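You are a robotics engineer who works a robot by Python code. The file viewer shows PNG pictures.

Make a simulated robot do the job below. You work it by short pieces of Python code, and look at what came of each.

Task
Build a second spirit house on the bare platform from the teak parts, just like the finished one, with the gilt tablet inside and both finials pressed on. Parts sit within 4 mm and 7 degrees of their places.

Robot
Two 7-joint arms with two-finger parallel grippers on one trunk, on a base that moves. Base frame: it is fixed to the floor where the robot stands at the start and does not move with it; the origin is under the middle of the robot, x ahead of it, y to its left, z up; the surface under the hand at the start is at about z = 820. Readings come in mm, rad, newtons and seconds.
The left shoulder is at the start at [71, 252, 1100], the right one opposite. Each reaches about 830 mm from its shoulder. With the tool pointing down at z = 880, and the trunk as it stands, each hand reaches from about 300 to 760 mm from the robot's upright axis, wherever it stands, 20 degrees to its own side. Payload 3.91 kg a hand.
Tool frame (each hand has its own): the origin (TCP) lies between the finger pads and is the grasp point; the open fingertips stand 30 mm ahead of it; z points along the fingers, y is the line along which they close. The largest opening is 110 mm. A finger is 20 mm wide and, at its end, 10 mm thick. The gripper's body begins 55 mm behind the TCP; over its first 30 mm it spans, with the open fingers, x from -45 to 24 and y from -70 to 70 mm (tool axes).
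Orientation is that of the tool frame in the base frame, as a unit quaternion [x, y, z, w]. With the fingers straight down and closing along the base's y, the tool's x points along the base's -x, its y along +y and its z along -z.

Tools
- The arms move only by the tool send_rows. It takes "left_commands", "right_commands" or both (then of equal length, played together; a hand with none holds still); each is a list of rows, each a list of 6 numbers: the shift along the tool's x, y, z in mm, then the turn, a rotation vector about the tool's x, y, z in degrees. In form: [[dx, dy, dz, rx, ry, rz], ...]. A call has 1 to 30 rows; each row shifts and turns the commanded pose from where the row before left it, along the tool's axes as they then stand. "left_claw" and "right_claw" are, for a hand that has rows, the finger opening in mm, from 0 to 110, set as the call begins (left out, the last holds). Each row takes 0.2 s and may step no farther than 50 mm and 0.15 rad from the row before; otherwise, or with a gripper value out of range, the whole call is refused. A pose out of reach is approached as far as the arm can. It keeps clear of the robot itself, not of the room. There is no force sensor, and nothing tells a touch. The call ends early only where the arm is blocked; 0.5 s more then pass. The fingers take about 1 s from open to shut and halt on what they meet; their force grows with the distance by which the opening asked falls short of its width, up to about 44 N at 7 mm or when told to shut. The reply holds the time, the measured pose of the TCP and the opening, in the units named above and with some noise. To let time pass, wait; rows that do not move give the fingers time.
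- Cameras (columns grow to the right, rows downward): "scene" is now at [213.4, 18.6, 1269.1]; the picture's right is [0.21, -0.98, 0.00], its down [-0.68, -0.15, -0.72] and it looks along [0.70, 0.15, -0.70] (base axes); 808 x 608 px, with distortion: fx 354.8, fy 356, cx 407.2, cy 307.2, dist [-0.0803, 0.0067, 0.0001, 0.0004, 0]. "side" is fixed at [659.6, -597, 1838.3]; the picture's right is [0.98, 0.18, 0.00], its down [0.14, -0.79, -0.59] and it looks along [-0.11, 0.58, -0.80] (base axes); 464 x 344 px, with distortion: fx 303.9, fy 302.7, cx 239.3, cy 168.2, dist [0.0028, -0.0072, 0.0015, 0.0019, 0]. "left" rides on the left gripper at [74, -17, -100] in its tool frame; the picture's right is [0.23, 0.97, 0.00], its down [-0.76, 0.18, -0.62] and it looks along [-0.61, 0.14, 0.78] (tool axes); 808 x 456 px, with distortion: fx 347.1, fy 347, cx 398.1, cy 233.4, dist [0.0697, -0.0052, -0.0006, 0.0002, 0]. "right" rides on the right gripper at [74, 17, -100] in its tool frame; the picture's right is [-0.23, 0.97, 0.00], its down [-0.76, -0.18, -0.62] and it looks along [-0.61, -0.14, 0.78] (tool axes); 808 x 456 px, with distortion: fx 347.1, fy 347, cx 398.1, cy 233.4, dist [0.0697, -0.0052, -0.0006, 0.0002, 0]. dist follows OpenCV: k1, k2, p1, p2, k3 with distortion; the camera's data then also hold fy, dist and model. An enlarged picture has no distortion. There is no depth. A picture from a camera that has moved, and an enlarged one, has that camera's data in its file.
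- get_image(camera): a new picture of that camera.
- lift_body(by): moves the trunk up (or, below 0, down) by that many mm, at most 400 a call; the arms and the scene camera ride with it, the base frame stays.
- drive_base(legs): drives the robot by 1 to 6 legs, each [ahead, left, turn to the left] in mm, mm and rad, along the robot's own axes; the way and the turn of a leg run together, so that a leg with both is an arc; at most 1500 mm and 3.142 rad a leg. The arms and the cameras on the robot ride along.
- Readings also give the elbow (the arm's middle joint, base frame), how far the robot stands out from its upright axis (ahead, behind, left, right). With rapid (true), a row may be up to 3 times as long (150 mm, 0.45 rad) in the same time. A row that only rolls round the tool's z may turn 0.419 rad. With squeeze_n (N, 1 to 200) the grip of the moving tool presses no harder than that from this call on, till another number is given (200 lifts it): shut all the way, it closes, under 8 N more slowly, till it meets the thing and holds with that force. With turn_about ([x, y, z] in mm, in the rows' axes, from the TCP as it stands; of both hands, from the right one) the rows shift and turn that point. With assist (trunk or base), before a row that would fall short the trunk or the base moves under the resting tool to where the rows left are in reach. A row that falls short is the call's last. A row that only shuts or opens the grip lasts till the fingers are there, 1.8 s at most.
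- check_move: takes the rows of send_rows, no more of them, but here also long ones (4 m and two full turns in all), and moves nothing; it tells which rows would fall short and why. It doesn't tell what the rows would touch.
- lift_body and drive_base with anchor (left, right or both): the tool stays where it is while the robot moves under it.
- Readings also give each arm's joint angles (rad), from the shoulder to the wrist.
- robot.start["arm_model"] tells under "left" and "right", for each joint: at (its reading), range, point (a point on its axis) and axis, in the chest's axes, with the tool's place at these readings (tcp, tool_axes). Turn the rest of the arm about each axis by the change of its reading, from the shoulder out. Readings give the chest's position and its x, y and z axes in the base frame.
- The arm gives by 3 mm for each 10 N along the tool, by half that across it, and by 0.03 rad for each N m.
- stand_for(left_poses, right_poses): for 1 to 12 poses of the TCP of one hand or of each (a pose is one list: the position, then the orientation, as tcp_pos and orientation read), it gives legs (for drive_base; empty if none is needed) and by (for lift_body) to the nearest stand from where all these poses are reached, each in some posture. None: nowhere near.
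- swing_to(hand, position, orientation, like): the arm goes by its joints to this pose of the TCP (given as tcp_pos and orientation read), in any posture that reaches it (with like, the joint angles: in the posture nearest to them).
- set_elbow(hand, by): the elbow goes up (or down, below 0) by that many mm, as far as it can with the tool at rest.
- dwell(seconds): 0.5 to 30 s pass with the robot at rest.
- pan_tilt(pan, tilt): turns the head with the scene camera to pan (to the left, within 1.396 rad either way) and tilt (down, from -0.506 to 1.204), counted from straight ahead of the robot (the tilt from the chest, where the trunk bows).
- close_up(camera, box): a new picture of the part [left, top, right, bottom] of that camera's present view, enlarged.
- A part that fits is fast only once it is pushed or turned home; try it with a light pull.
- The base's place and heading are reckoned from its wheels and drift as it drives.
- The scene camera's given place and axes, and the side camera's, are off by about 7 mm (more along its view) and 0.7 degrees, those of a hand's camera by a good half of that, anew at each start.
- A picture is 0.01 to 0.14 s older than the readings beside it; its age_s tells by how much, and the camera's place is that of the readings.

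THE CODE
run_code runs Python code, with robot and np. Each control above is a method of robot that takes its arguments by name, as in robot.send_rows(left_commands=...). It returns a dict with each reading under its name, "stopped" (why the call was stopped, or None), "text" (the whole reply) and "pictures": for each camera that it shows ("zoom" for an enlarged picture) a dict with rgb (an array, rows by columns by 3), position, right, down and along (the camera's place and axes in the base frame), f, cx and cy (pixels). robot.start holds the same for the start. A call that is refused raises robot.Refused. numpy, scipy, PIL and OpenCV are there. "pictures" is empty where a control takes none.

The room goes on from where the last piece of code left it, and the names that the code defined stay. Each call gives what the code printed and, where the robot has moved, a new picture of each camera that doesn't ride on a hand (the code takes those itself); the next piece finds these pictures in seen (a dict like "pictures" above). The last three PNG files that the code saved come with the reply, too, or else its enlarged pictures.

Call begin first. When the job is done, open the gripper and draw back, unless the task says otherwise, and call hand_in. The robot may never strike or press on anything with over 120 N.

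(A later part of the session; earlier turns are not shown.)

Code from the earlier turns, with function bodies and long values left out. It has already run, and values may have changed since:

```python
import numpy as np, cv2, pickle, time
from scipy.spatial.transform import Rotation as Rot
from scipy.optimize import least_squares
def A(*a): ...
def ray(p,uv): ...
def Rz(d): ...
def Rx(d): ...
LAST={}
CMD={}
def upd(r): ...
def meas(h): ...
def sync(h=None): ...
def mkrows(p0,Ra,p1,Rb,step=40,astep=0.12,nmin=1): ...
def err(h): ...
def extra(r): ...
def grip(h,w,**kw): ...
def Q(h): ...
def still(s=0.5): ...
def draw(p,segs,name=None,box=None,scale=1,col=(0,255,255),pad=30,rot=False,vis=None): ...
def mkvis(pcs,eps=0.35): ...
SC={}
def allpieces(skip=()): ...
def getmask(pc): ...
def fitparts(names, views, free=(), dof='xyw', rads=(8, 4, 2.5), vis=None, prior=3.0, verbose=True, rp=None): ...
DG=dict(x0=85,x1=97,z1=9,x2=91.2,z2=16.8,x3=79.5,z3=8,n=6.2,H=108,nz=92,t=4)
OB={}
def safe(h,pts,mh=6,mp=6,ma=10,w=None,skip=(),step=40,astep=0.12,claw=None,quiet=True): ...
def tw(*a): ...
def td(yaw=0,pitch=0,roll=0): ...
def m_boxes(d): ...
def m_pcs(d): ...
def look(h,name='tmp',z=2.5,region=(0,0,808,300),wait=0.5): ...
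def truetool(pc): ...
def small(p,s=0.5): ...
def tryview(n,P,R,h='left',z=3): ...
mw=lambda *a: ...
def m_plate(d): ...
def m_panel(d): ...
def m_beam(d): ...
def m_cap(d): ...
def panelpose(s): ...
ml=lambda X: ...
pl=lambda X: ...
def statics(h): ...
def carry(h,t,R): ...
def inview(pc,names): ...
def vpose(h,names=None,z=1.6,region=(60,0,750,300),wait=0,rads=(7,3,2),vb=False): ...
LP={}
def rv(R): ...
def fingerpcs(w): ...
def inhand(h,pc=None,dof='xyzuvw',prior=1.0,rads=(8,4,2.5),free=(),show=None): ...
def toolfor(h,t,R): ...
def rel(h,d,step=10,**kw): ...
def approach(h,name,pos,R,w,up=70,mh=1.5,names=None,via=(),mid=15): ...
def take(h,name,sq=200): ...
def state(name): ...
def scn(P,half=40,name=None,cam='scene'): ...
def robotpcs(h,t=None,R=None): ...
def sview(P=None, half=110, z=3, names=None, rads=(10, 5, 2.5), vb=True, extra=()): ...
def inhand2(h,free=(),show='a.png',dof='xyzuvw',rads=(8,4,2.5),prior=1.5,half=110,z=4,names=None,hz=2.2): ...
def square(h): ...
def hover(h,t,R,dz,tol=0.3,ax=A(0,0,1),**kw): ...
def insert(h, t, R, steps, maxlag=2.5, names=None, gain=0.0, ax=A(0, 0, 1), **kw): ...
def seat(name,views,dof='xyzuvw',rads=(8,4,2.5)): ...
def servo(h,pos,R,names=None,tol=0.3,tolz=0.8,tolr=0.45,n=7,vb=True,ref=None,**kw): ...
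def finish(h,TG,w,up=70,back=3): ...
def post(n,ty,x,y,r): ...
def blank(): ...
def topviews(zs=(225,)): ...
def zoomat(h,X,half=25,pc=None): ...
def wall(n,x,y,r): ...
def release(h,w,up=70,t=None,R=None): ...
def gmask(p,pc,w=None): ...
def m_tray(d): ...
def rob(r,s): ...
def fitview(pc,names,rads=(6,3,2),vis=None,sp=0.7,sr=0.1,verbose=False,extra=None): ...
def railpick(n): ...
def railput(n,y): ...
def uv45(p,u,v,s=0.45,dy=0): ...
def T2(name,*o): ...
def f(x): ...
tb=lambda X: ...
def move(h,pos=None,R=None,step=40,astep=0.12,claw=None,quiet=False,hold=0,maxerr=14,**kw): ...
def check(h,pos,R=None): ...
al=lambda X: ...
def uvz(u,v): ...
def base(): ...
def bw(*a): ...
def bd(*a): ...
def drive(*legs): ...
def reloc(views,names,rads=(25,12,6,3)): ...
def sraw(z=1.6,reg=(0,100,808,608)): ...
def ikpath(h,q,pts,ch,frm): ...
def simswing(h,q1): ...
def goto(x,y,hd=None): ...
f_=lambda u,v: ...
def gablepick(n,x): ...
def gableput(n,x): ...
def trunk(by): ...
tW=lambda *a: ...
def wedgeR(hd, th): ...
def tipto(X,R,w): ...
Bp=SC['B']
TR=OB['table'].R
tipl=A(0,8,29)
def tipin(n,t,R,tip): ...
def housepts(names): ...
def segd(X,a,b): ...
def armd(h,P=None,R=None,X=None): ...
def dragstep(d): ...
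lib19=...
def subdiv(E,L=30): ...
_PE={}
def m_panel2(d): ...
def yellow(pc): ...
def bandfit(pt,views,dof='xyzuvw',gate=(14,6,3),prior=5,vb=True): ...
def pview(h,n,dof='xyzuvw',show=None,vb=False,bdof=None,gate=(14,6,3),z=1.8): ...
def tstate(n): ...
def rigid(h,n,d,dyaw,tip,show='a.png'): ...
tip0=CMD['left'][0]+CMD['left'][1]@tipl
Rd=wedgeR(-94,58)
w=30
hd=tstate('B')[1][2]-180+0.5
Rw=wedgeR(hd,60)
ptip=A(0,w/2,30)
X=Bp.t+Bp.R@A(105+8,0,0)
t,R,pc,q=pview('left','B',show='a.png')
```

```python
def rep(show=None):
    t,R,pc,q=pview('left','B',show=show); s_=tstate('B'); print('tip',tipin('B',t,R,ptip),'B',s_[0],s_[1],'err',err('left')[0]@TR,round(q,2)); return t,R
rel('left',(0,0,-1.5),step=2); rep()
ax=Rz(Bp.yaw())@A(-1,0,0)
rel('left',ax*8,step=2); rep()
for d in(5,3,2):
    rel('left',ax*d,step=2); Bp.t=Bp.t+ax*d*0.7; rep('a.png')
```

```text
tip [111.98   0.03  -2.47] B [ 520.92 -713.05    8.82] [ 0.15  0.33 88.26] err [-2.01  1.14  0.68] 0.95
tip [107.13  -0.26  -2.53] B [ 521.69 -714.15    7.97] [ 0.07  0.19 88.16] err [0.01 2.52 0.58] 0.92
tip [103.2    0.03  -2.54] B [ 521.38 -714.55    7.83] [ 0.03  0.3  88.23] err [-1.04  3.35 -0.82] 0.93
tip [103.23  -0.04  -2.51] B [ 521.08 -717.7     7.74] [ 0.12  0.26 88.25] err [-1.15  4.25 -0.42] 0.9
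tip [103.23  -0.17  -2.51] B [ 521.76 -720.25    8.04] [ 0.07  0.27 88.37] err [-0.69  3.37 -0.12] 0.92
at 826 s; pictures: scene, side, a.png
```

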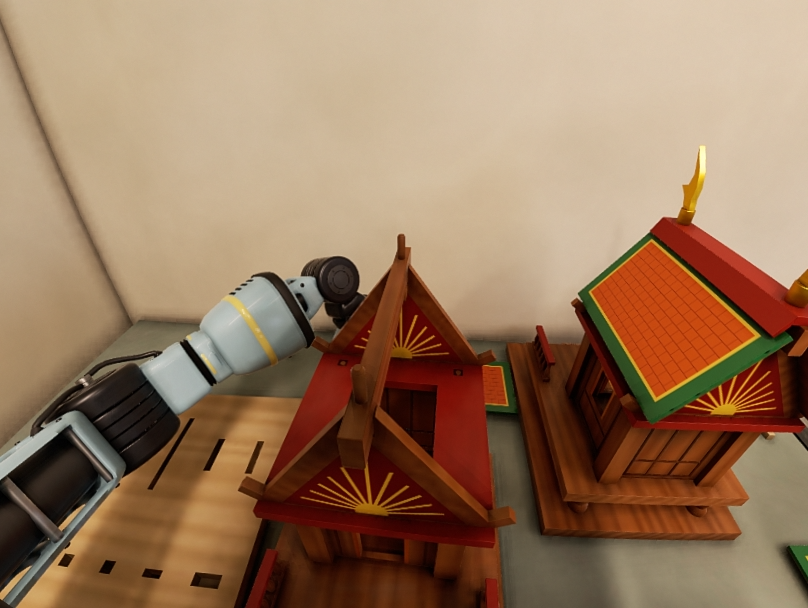

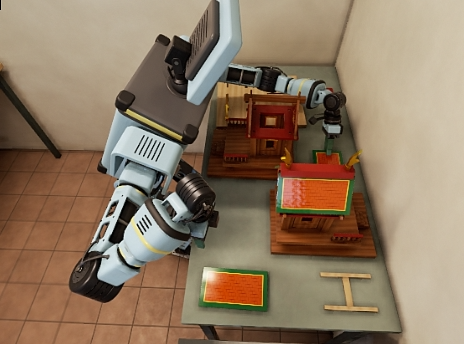

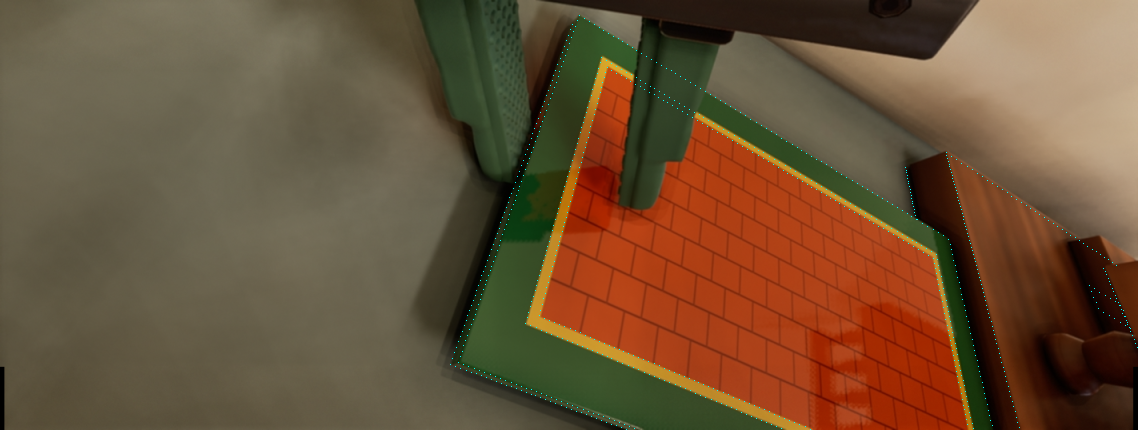

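```python
import inspect
import os
import re
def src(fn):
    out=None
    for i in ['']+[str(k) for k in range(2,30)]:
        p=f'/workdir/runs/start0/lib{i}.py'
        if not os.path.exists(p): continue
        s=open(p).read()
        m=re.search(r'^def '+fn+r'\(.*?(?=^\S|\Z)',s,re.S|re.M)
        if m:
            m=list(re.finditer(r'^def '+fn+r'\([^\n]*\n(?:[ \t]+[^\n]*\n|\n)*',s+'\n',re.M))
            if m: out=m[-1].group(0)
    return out
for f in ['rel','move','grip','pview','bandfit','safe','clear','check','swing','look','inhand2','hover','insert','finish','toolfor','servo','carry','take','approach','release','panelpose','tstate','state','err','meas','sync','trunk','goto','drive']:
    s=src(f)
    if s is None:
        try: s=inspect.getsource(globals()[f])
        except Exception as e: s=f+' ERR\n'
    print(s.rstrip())
```

```text
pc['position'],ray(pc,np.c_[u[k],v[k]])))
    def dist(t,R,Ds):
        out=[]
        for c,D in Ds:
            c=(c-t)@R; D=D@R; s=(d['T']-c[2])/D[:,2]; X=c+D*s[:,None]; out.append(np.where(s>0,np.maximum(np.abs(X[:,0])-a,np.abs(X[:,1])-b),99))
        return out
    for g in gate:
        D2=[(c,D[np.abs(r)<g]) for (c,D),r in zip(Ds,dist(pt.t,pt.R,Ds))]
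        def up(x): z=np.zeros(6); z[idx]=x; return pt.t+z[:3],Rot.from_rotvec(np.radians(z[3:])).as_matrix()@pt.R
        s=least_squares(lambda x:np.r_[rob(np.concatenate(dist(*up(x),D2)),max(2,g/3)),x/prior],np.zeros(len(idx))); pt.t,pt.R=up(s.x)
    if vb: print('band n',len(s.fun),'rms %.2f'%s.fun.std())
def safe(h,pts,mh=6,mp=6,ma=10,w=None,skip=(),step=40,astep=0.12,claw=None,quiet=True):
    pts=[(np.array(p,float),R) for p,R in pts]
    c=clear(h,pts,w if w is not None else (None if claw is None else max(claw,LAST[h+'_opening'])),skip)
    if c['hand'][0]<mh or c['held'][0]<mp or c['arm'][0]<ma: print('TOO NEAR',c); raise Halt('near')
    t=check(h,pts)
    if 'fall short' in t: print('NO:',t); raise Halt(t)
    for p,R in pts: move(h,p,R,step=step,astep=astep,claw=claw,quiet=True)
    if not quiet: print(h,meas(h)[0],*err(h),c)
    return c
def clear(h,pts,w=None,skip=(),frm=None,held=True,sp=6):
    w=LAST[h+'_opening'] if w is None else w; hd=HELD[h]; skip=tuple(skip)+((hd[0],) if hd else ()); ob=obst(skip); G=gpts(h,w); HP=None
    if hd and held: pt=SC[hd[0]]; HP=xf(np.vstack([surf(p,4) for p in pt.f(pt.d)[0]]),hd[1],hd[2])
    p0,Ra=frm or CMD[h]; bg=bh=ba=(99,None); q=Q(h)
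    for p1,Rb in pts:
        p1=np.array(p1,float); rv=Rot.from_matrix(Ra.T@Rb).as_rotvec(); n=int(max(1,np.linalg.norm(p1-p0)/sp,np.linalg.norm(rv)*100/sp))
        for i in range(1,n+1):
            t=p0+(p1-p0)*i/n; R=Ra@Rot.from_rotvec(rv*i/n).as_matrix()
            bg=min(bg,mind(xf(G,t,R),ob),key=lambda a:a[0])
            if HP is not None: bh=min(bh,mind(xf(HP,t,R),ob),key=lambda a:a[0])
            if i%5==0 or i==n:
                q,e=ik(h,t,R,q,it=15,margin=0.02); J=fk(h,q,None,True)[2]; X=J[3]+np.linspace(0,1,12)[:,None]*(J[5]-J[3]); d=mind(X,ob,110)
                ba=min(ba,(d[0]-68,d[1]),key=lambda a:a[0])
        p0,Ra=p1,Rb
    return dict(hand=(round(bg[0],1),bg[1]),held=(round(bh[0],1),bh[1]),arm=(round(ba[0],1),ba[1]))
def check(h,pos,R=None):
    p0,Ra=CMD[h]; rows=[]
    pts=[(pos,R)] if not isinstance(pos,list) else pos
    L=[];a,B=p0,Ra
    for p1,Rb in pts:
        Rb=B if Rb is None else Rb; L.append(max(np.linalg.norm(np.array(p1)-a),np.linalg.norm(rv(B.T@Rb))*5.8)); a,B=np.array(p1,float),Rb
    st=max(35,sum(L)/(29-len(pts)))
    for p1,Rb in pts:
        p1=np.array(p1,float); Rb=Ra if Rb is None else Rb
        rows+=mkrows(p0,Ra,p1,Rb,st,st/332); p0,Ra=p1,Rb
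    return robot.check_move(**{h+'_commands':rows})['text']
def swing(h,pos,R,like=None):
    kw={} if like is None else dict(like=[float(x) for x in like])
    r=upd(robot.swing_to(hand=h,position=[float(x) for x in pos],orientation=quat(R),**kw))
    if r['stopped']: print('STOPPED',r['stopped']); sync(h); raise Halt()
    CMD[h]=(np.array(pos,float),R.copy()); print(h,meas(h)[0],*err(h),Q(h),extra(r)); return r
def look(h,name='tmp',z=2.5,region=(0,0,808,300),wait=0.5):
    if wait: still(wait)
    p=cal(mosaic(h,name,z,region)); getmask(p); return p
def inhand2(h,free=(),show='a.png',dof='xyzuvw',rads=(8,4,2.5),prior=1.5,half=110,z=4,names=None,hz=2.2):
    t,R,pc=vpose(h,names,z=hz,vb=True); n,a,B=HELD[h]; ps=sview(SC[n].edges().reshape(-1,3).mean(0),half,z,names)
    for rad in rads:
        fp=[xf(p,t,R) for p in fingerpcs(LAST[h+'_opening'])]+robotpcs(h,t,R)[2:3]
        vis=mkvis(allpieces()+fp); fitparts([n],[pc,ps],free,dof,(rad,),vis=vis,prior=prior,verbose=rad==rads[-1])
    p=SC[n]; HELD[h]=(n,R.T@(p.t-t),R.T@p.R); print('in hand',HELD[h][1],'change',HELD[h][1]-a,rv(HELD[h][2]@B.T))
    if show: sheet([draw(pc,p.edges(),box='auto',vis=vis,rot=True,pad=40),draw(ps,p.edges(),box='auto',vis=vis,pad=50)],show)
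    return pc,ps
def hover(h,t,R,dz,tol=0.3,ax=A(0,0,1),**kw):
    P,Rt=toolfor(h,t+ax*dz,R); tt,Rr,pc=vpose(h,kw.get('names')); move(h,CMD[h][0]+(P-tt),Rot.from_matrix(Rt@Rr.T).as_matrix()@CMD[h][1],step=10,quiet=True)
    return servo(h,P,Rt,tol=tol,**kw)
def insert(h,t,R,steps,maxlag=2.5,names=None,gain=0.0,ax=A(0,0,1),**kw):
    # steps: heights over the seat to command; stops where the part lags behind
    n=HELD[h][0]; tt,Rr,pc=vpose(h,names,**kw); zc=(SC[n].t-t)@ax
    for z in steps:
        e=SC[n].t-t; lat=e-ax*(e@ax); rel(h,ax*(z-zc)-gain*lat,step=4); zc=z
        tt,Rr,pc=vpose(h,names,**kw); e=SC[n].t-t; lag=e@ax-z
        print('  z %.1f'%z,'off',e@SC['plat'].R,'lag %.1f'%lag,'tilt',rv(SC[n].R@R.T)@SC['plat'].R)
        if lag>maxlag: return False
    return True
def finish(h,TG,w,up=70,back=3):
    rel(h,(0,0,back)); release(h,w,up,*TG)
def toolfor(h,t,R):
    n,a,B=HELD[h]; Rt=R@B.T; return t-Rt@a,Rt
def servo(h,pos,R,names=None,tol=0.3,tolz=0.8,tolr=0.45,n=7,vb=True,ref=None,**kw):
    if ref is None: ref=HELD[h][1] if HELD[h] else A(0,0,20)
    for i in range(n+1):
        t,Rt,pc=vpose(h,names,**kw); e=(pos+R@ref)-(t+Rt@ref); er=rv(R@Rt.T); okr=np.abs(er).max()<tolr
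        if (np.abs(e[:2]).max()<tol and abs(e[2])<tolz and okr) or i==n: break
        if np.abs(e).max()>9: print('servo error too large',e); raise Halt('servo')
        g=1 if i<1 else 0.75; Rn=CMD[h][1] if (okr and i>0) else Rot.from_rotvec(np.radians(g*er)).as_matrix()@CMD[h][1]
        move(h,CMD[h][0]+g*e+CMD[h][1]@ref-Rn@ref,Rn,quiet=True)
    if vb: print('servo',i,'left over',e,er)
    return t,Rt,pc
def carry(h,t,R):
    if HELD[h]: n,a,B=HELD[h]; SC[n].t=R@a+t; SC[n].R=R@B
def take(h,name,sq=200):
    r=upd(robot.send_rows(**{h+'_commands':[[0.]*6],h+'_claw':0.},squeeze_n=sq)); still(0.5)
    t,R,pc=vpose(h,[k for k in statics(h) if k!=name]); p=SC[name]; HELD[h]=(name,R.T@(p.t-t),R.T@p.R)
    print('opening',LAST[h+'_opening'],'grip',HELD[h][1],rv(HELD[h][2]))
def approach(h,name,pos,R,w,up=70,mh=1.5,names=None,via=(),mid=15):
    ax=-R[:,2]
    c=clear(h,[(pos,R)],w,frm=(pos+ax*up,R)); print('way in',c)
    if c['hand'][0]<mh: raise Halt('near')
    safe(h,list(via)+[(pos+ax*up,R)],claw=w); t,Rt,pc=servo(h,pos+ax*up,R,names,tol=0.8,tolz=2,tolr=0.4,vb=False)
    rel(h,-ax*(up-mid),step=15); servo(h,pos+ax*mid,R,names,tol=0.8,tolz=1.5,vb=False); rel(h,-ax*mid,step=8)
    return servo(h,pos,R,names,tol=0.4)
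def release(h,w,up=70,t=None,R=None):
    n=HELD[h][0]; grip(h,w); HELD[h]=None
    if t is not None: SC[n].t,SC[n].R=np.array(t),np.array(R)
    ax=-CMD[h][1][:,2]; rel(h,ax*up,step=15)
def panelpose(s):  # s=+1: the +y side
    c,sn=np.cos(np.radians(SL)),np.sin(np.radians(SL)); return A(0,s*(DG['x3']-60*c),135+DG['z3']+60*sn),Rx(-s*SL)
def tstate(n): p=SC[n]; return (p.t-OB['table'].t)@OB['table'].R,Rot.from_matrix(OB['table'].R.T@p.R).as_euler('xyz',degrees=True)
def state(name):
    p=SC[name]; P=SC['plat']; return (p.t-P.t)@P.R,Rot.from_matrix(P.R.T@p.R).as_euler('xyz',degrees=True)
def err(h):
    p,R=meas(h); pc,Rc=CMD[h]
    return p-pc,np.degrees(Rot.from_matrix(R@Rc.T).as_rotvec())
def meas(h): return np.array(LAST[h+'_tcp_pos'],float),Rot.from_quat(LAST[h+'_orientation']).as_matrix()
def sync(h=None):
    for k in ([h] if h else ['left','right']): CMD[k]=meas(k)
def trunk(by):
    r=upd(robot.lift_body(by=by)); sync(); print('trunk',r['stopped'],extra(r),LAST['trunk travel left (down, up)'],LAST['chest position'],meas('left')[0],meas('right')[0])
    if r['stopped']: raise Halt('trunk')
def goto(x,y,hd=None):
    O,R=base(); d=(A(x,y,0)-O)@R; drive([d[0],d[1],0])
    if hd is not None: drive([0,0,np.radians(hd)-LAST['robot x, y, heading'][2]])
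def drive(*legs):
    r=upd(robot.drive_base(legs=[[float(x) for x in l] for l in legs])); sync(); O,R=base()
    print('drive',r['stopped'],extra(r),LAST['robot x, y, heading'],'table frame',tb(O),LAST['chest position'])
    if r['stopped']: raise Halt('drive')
at 826 s; pictures: none, as the robot has not moved
```

```python
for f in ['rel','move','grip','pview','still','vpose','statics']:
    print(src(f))
t,R=rep('a.png'); print(ax,ptip,CMD['left'][0],meas('left')[0],LAST['left_opening'])
print(SC['B'].d, DG)
```

```text
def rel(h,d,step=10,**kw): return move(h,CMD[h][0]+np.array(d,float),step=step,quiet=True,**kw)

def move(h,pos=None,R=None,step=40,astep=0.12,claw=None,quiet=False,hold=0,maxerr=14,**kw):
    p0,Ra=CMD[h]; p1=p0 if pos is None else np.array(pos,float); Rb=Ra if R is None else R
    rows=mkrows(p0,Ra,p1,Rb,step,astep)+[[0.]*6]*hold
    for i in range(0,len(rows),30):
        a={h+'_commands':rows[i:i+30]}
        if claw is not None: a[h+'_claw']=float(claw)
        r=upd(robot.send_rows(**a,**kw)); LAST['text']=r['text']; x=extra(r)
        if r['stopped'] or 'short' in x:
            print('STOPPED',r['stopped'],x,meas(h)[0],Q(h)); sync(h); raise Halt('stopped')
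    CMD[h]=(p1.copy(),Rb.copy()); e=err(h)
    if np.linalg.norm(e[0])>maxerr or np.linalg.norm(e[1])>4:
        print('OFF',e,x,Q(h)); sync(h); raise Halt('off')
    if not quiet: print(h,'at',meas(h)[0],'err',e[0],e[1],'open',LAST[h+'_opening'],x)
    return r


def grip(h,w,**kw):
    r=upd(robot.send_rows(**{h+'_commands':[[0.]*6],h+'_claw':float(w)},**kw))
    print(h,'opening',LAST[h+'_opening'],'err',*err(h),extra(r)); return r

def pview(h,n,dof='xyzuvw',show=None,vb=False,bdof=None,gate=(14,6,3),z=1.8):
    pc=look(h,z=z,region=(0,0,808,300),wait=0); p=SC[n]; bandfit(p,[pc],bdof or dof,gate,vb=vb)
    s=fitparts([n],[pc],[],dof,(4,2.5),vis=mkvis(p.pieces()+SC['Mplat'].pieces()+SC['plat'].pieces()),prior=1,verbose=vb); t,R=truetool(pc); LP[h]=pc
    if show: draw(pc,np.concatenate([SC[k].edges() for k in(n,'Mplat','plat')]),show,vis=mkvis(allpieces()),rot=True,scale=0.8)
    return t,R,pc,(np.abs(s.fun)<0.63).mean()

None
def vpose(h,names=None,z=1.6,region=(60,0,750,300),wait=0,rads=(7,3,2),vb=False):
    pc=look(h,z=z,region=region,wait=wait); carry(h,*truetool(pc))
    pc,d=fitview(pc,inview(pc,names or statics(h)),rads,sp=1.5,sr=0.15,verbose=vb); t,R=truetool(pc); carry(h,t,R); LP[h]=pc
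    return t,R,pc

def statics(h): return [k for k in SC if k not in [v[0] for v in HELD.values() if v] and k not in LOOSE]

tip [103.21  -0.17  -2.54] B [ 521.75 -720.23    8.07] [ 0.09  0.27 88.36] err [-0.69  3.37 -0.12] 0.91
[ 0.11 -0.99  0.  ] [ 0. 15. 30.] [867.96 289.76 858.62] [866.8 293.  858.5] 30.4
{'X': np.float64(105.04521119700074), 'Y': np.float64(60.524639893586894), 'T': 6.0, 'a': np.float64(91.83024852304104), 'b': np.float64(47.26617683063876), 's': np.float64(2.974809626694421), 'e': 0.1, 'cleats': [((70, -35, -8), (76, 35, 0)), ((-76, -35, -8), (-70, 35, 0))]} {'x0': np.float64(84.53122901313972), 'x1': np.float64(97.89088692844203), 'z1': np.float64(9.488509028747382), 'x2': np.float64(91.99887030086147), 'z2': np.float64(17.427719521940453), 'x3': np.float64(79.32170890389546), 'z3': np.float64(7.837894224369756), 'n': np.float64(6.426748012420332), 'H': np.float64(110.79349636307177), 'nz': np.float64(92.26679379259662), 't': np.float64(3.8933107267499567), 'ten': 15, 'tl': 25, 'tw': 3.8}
at 826 s; pictures: a.png
```

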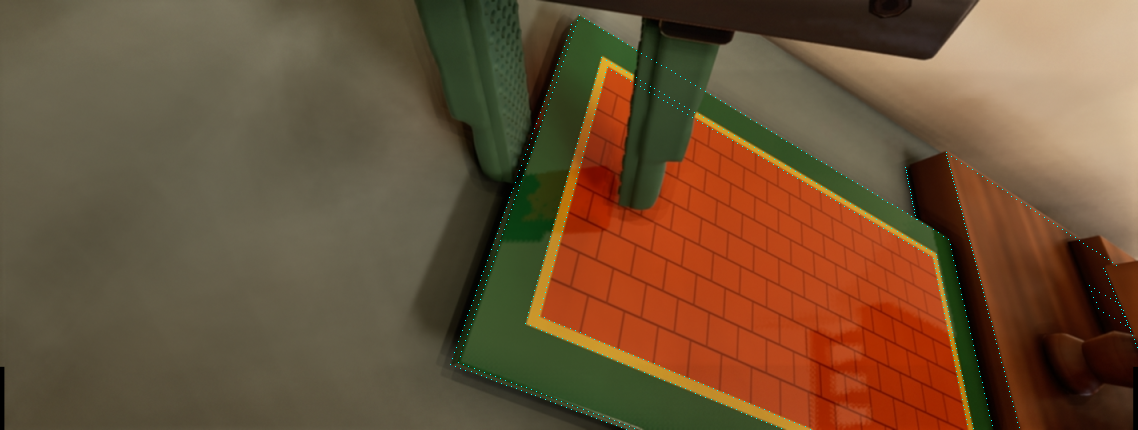

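```python
from PIL import Image
a=robot.get_image(camera='scene')['pictures']['scene']['rgb']; b=robot.get_image(camera='side')['pictures']['side']['rgb']
Image.fromarray(a).resize((1212,912)).save('s1.png'); Image.fromarray(b).resize((1160,860),Image.LANCZOS).save('s2.png')
print(tstate('Mplat'),SC['Mplat'].d)
```

```text
(array([ 380.  , -951.1 ,   78.15]), array([  0.  ,   0.  , 179.33])) {'th': 17.8, 'bt': 22}
at 826 s; pictures: s1.png, s2.png
```

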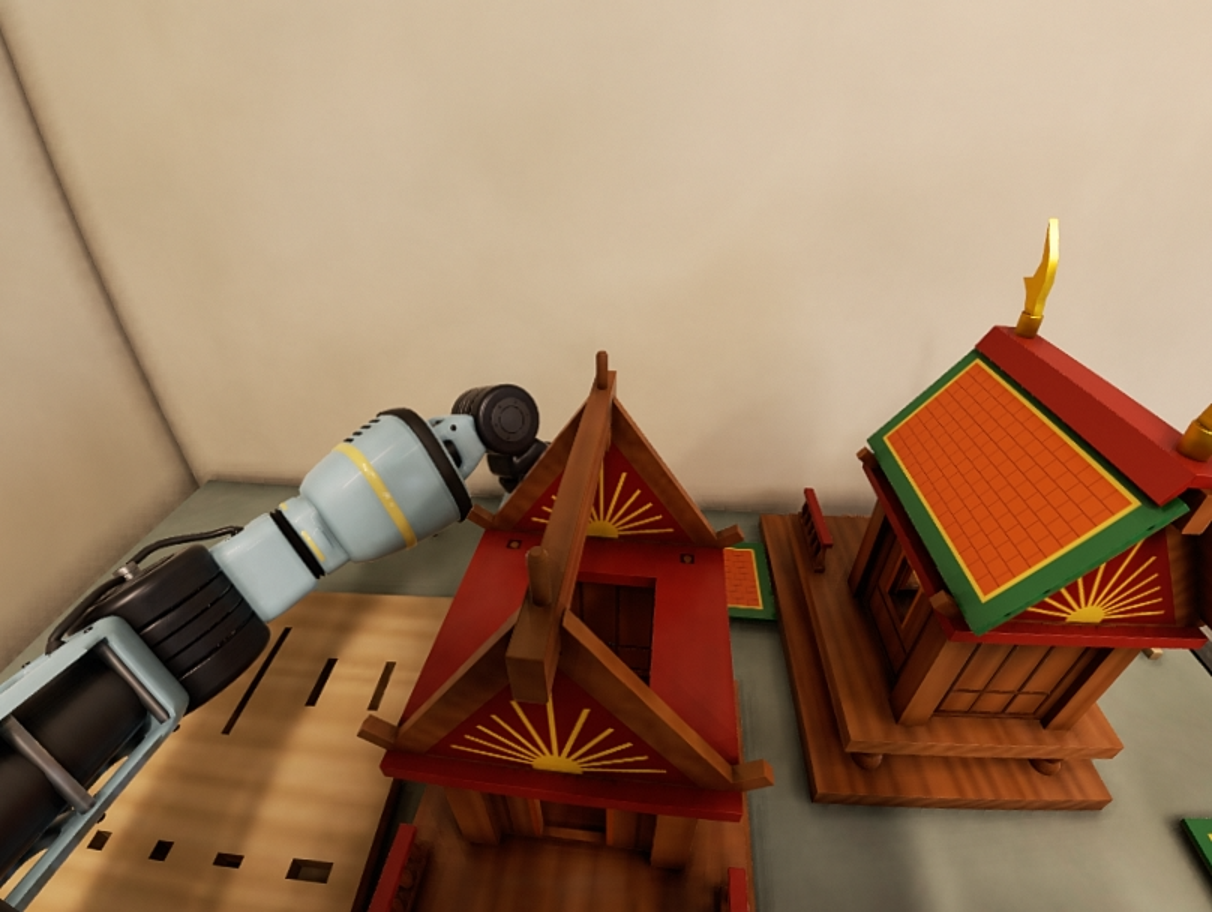

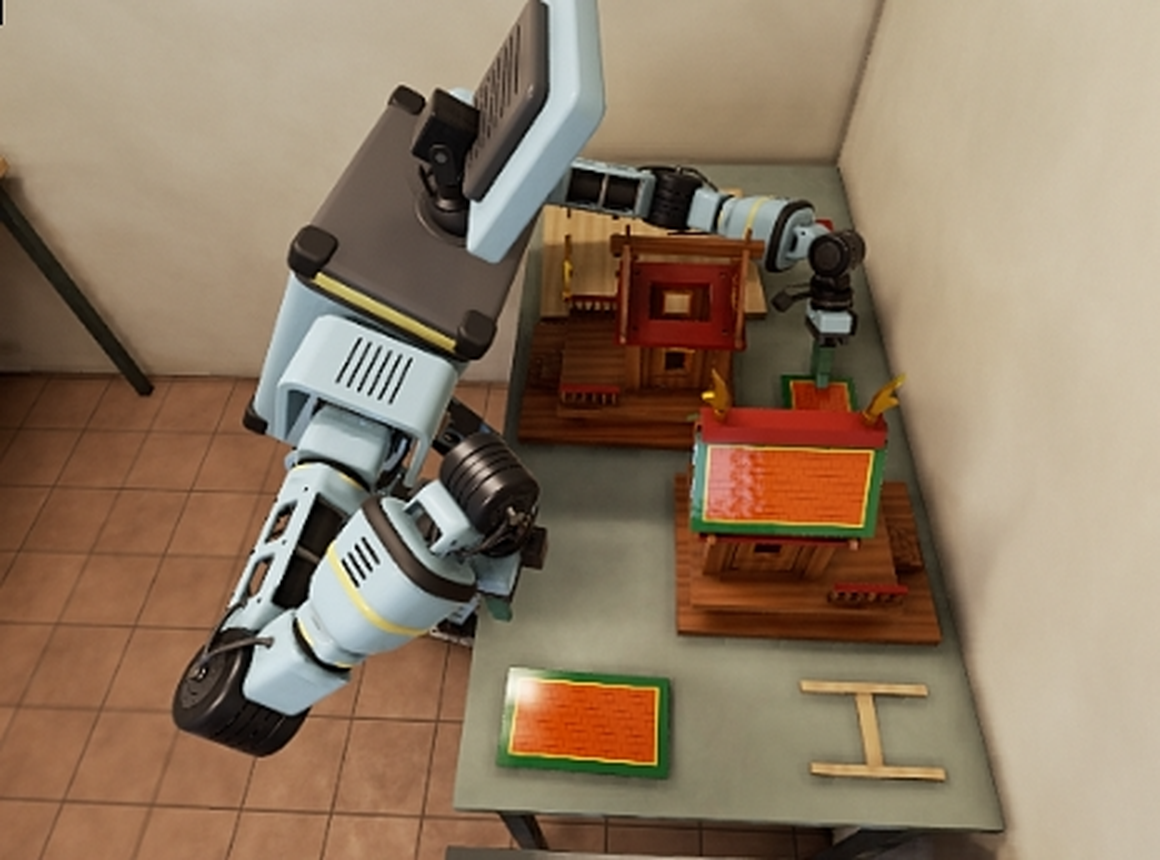

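```python
for k in range(2):
    rel('left',ax*2,step=2); t,R=rep('a.png')
print(tstate('Mplat'))
```

```text
tip [103.11  -0.42  -2.56] B [ 521.73 -721.76    8.02] [ 0.04  0.15 88.59] err [-0.29  3.5  -0.12] 0.9
tip [102.08  -3.22  -4.22] B [ 520.23 -721.11    9.24] [-0.07 -0.26 89.13] err [-0.57  5.24 -0.12] 0.91
(array([ 380.  , -951.1 ,   78.15]), array([  0.  ,   0.  , 179.33]))
at 827 s; pictures: scene, side, a.png
```

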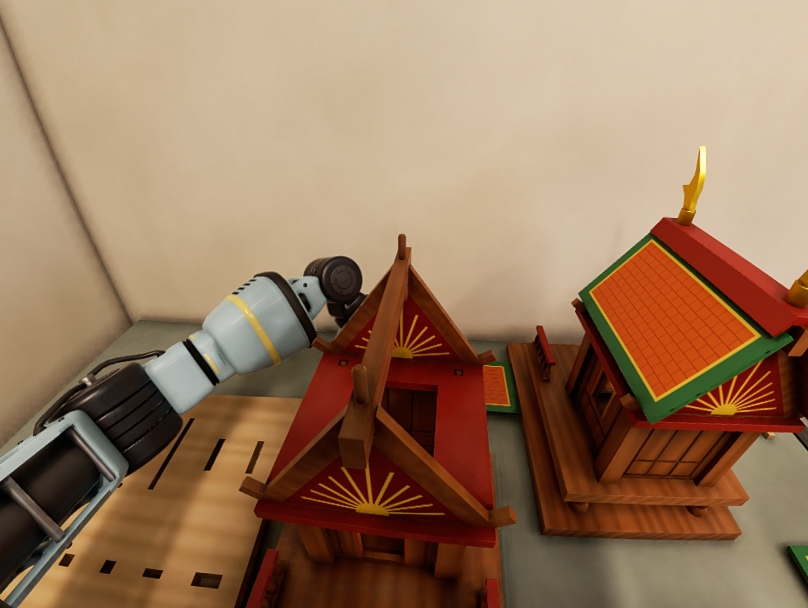

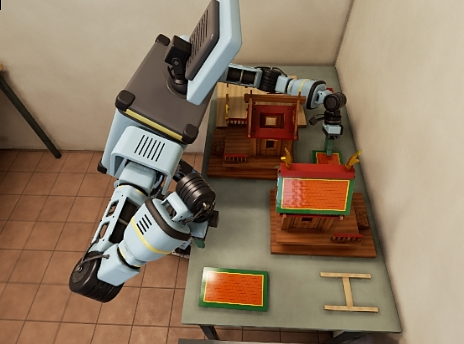

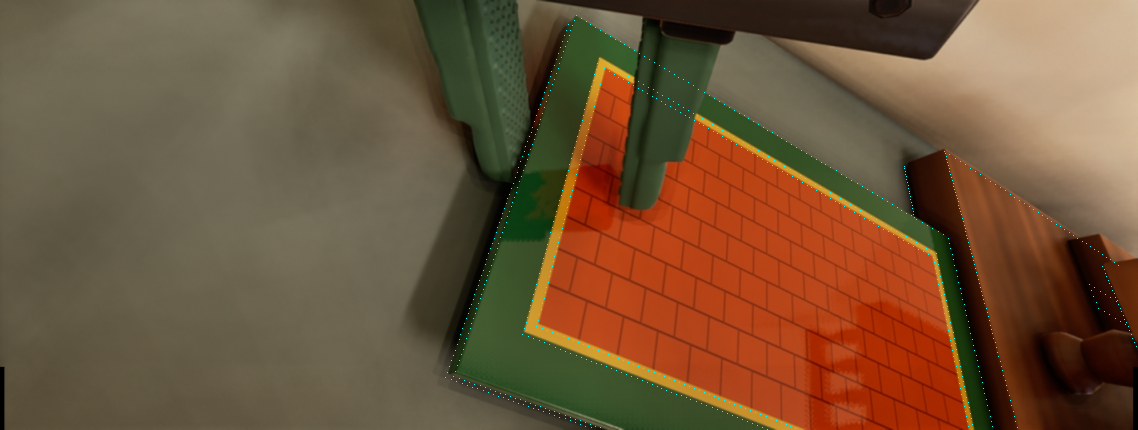

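```python
t,R=rep(None)
TRm=OB['table'].R; hdB=-90.7
ax=TRm@A(np.cos(np.radians(hdB)),np.sin(np.radians(hdB)),0)
pB=SC['B']; Cn=pB.t+pB.R@A(105,0,0); print('corner in tool',(Cn-t)@R,'corner table',tb(Cn), 'true-meas',t-meas('left')[0])
ZT=OB['table'].t[2]
# stop point (on the table level) from the tool's present pose
c0=A(0,15,27); C0=t+R@c0; STOP=C0+ax*210; STOP[2]=ZT; print(tb(C0),tb(STOP))
def arc(ph):
    r=np.radians(ph); u=210*np.cos(r)+6*np.sin(r); z=178*np.sin(r)+8*np.cos(r) if ph<=14 else 210*np.sin(r)
    return STOP-ax*u+A(0,0,z)
def flip(ph,th,s,bias=2):
    Rn=wedgeR(-91.2,th); return arc(ph)+ax*bias-Rn@A(0,15,30-s),Rn
for a in [(0,60,3),(2,60,3),(8,55,4),(15,45,6),(22,35,10),(24,26,17)]:
    P,Rn=flip(*a); print(a,P-CMD['left'][0],armd('left',P,Rn))
print(check('left',[flip(*a) for a in [(2,60,3),(8,55,4),(15,45,6),(22,35,10),(24,26,17)]]))
blank()
```

```text
tip [102.42  -2.23  -3.44] B [ 520.88 -721.45    8.77] [ 0.08 -0.09 88.93] err [-0.57  5.24 -0.12] 0.9
corner in tool [ 2.22 15.56 25.74] corner table [ 522.83 -616.46    8.93] true-meas [ 0.44 -0.19  0.46]
[ 525.04 -617.6     8.1 ] [ 522.47 -827.59    0.  ]
(0, 60, 3) [-0.74  3.26  0.24] (115, 167)
(2, 60, 3) [-0.75  3.34  6.44] (114, 167)
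(8, 55, 4) [-0.84  4.16 23.95] (123, 172)
(15, 45, 6) [-0.72  3.52 43.28] (139, 180)
(22, 35, 10) [ 0.07 -2.46 63.78] (149, 183)
(24, 26, 17) [ 0.74 -7.76 65.95] (158, 184)
every row is in reach
at 827 s; pictures: scene, side, a.png
```

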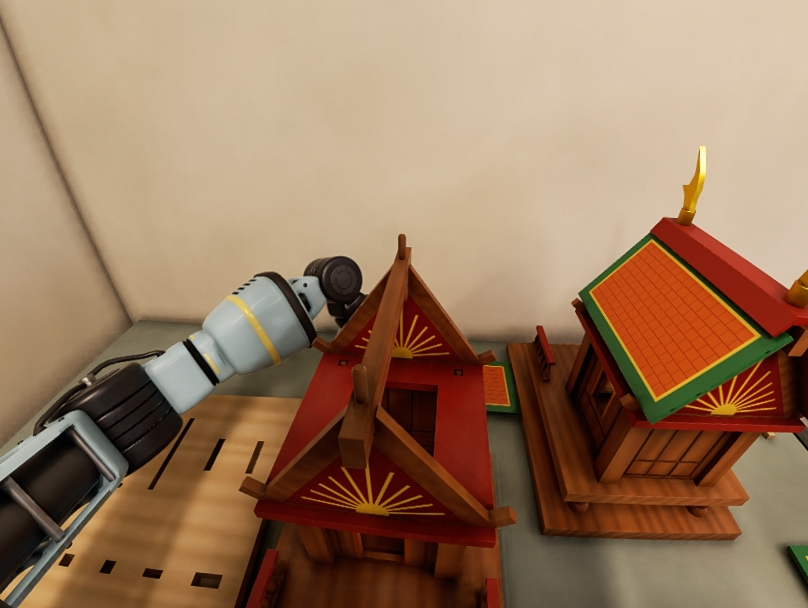

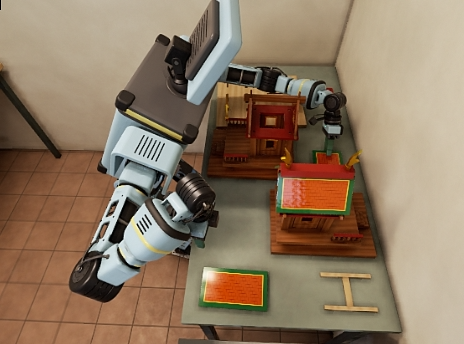

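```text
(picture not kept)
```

```python
def goflip(a,b,n=4,bias=2.5):
    rows=[]; p0,Ra=CMD['left']
    for k in range(1,n+1):
        v=np.array(a,float)+(np.array(b,float)-np.array(a,float))*k/n; P,Rn=flip(*v,bias=bias)
        rows+=mkrows(p0,Ra,P,Rn,3,0.02); p0,Ra=P,Rn
    r=upd(robot.send_rows(left_commands=rows[:30])); assert len(rows)<=30; CMD['left']=(P,Rn); print(r['stopped'],extra(r))
    # predicted panel
    ph=b[0]; Rp=Rot.from_rotvec(np.cross(A(0,0,1),ax)*np.radians(ph)).as_matrix()@TRm@Rz(89.3); SC['B'].R=Rp; SC['B'].t=arc(ph)-Rp@A(105,0,0)+TRm@A(-2,0,0)
    t,R=rep('a.png'); pB=SC['B']; Cn=pB.t+pB.R@A(105,0,0); print('corner in tool',(Cn-t)@R,'corner table',tb(Cn),'far',tb(pB.t+pB.R@A(-105,0,6)),armd('left'))
goflip((0,60,3),(2,60,3),n=2,bias=3)
```

```text
None left joints allow a turn about the tool's z of: [3.665, -2.269]
tip [101.95  -2.67  -3.91] B [ 519.82 -722.7     9.77] [ 0.08 -1.1  89.49] err [-1.48  1.59 -3.96] 0.95
corner in tool [ 2.69 15.61 25.09] corner table [ 520.75 -617.73   11.78] far [ 518.9  -827.8    13.76] (115, 168)
at 828 s; pictures: scene, side, a.png
```

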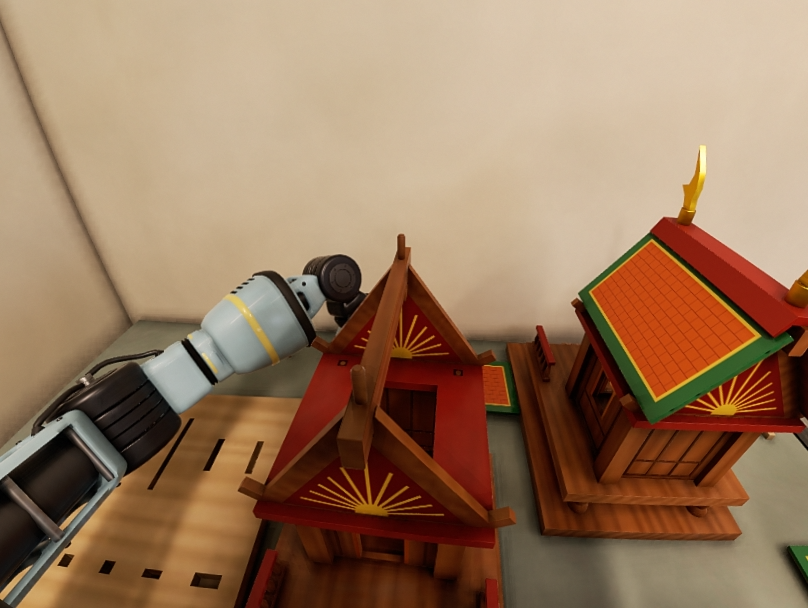

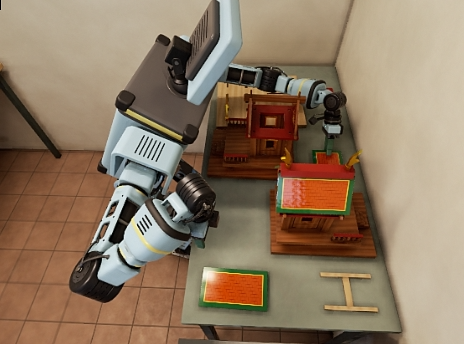

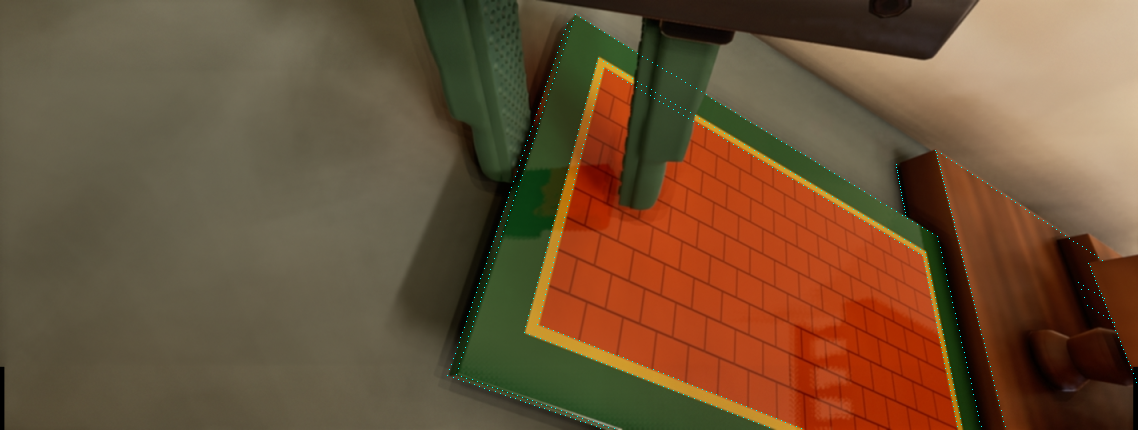

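```python
still(1.0); print(err('left')[0]@TRm,err('left')[1]); t,R=rep('a.png'); print(Q('left'),LAST['text'][:1500])
```

```text
[-1.48  1.59 -3.86] [0.27 0.2  0.37]
tip [102.04  -2.63  -3.82] B [ 519.8  -722.8     9.69] [-0.07 -1.15 89.46] err [-1.48  1.59 -3.86] 0.9
[ 1.68  0.45 -0.99  1.12  1.47 -1.41  0.67] time_s: 827.0
left_tcp_pos: [867.1, 290.9, 858.5]
left_orientation: [-0.062, 0.965, -0.253, 0.016]
left_opening: 30.3
left_joint angles: [1.676, 0.447, -0.995, 1.105, 1.464, -1.407, 0.661]
left_elbow: [582.1, 511.7, 992.7]
right_tcp_pos: [489.9, -252.4, 1061.3]
right_orientation: [0.011, 1.0, 0.0, -0.002]
right_opening: 63.9
right_joint angles: [0.131, 1.539, 0.99, 2.344, 2.002, -2.012, 0.85]
right_elbow: [284.1, -435.0, 1108.2]
left joints allow a turn about the tool's z of: [3.665, -2.269]
trunk travel left (down, up): [-366.0, 148.0]
robot x, y, heading: [211.4, 151.5, -0.031]
stands out: [698.0, 302.0, 453.0, 654.0]
chest position: [261.1, 150.9, 1111.5]
chest axes: [[0.8691, -0.0219, -0.4941], [0.0249, 0.9997, -0.0004], [0.494, -0.0119, 0.8694]]
head pan, tilt: [0.248, 0.602]
at 829 s; pictures: scene, side, a.png
```

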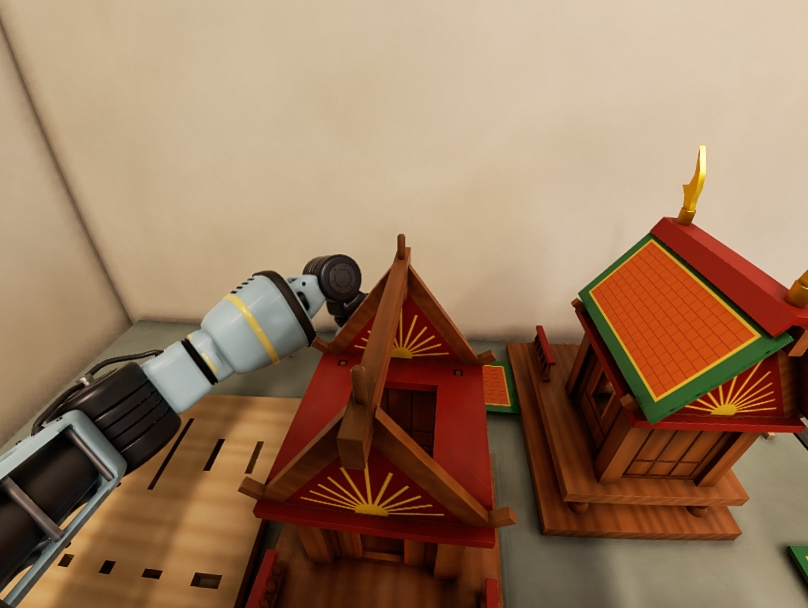

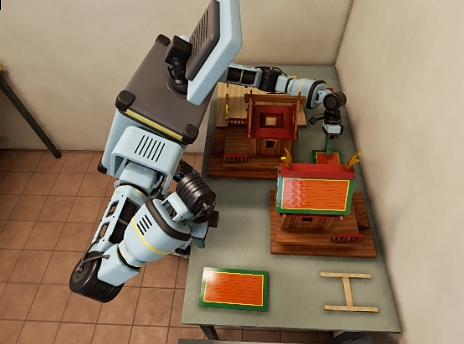

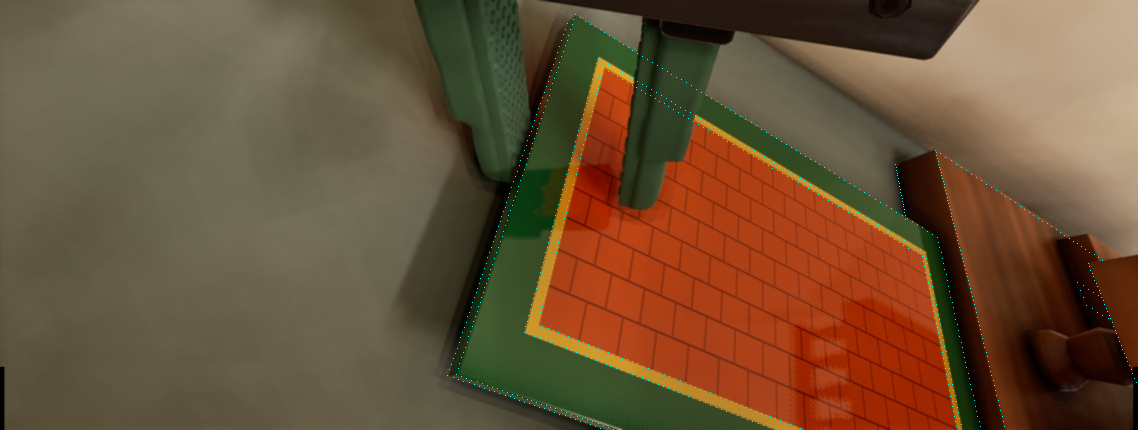

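```python
goflip((2,60,3),(8,55,5),n=4,bias=3)
```

```text
None left joints allow a turn about the tool's z of: [3.491, -2.269]
tip [100.41  -2.88  -4.88] B [ 519.06 -723.19   18.61] [ 0.14 -7.53 89.5 ] err [-2.3   2.06 -1.45] 0.8
corner in tool [ 2.93 15.09 23.32] corner table [ 519.98 -619.1    32.36] far [ 518.15 -828.07   10.8 ] (123, 173)
at 831 s; pictures: scene, side, a.png
```

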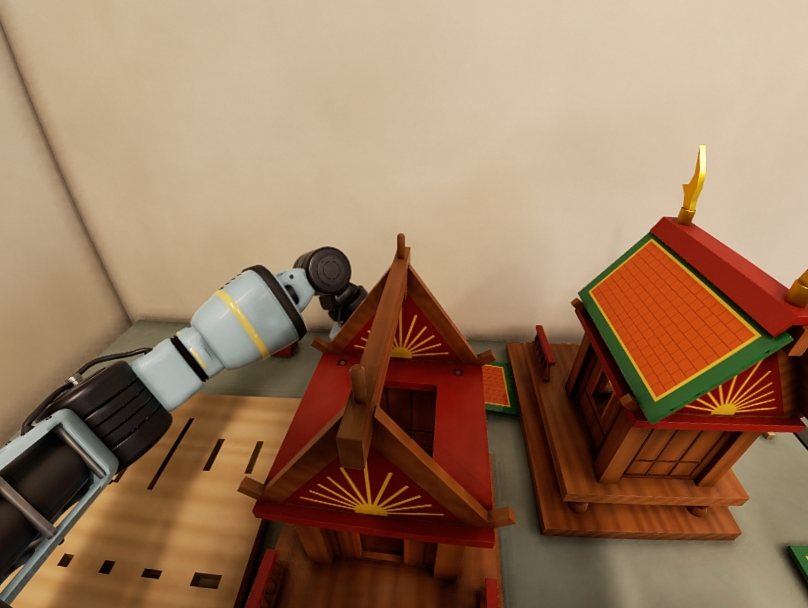

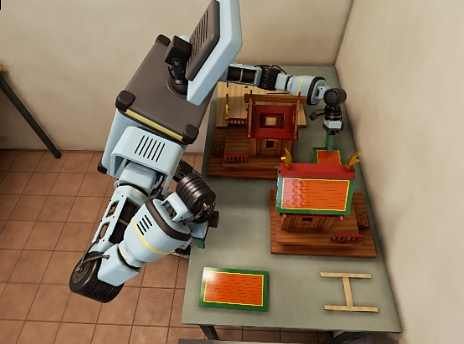

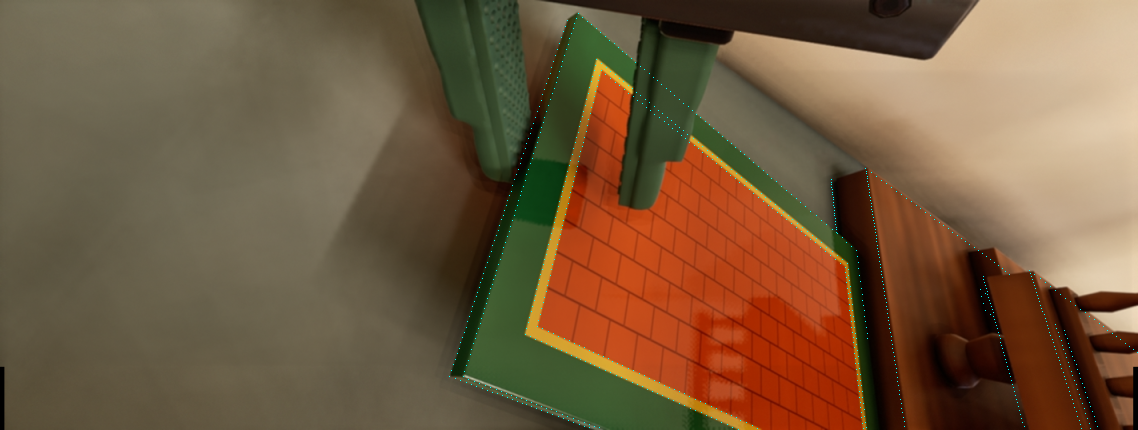

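```python
goflip((8,55,5),(15,45,9),n=4,bias=2.5)
cin=(SC['B'].t+SC['B'].R@A(105,0,0)-truetool(LP['left'])[0])@truetool(LP['left'])[1]
if abs(cin[1]-15)<3 and cin[2]<26: goflip((15,45,9),(21,35,13),n=4,bias=2)
```

```text
None left joints allow a turn about the tool's z of: [3.491, -2.443]
tip [96.78 -3.14 -4.62] B [ 520.29 -725.61   26.14] [  0.05 -14.64  89.5 ] err [-0.72  0.7  -1.48] 0.95
corner in tool [ 3.2  15.2  20.59] corner table [ 521.18 -624.03   52.69] far [ 519.39 -828.72    5.4 ] (139, 181)
None left joints allow a turn about the tool's z of: [3.491, -2.443]
tip [90.56 -2.87 -3.78] B [ 519.71 -727.41   37.6 ] [  0.58 -20.04  89.12] err [-0.95  1.22 -2.87] 0.97
corner in tool [ 2.82 15.11 15.07] corner table [ 521.22 -628.78   73.58] far [ 518.23 -828.1     7.25] (149, 184)
at 837 s; pictures: scene, side, a.png
```

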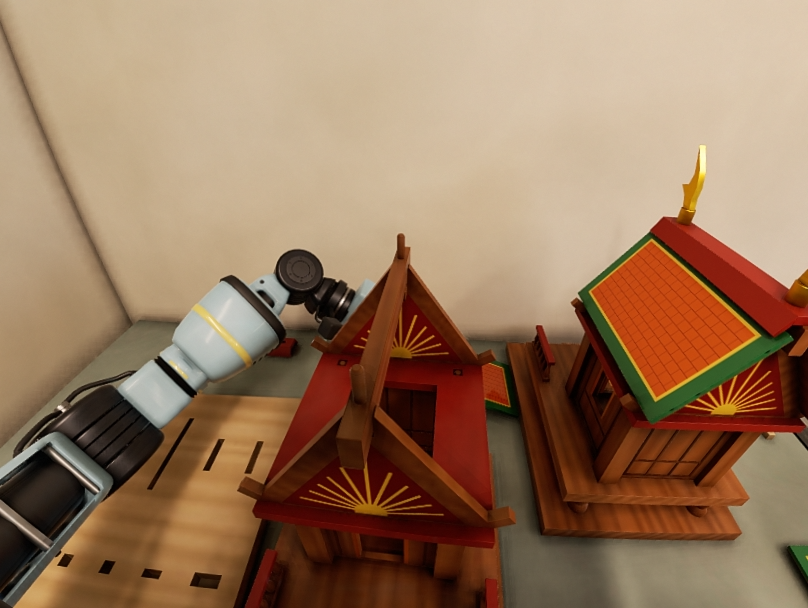

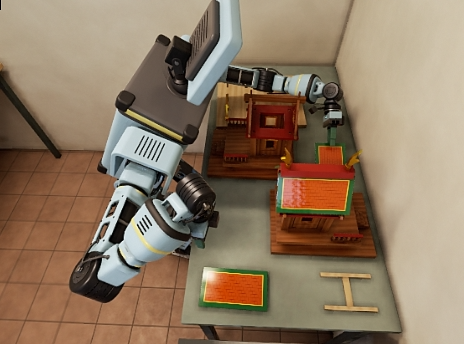

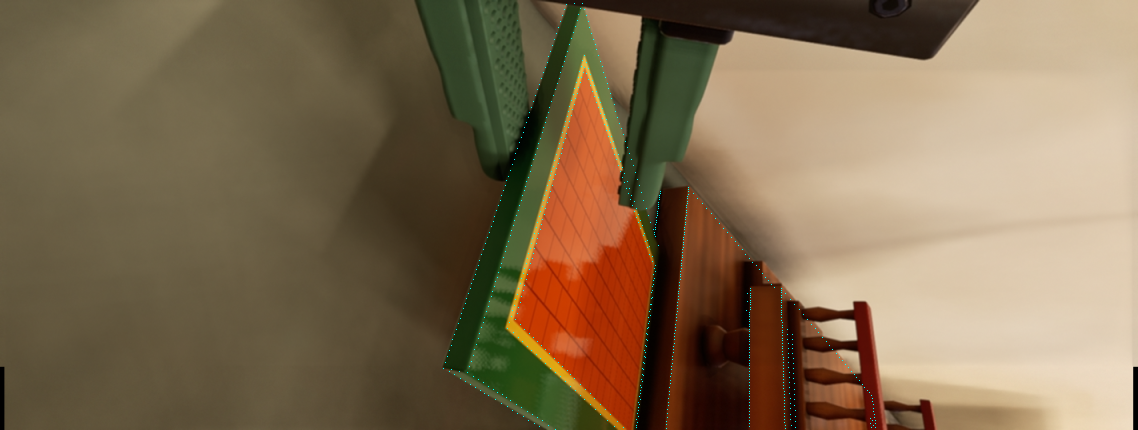

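```python
goflip((21,35,13),(23,23.5,15),n=4,bias=1.5)
t,R=truetool(LP['left']); pB=SC['B']; print('panel normal in tool',pB.R[:,2]@R,'panel x in tool',pB.R[:,0]@R)
```

```text
None left joints allow a turn about the tool's z of: [3.316, -2.618]
tip [-19.39 -67.69 -10.56] B [ 467.07 -622.1   108.94] [ 18.54 -18.29  75.38] err [-0.71  1.28 -3.06] 0.88
corner in tool [  33.77   -0.33 -107.08] corner table [ 492.24 -525.64  141.89] far [ 443.3  -720.78   81.39] (168, 187)
panel normal in tool [-0.24 -0.97 -0.03] panel x in tool [-0.22  0.08 -0.97]
at 840 s; pictures: scene, side, a.png
```

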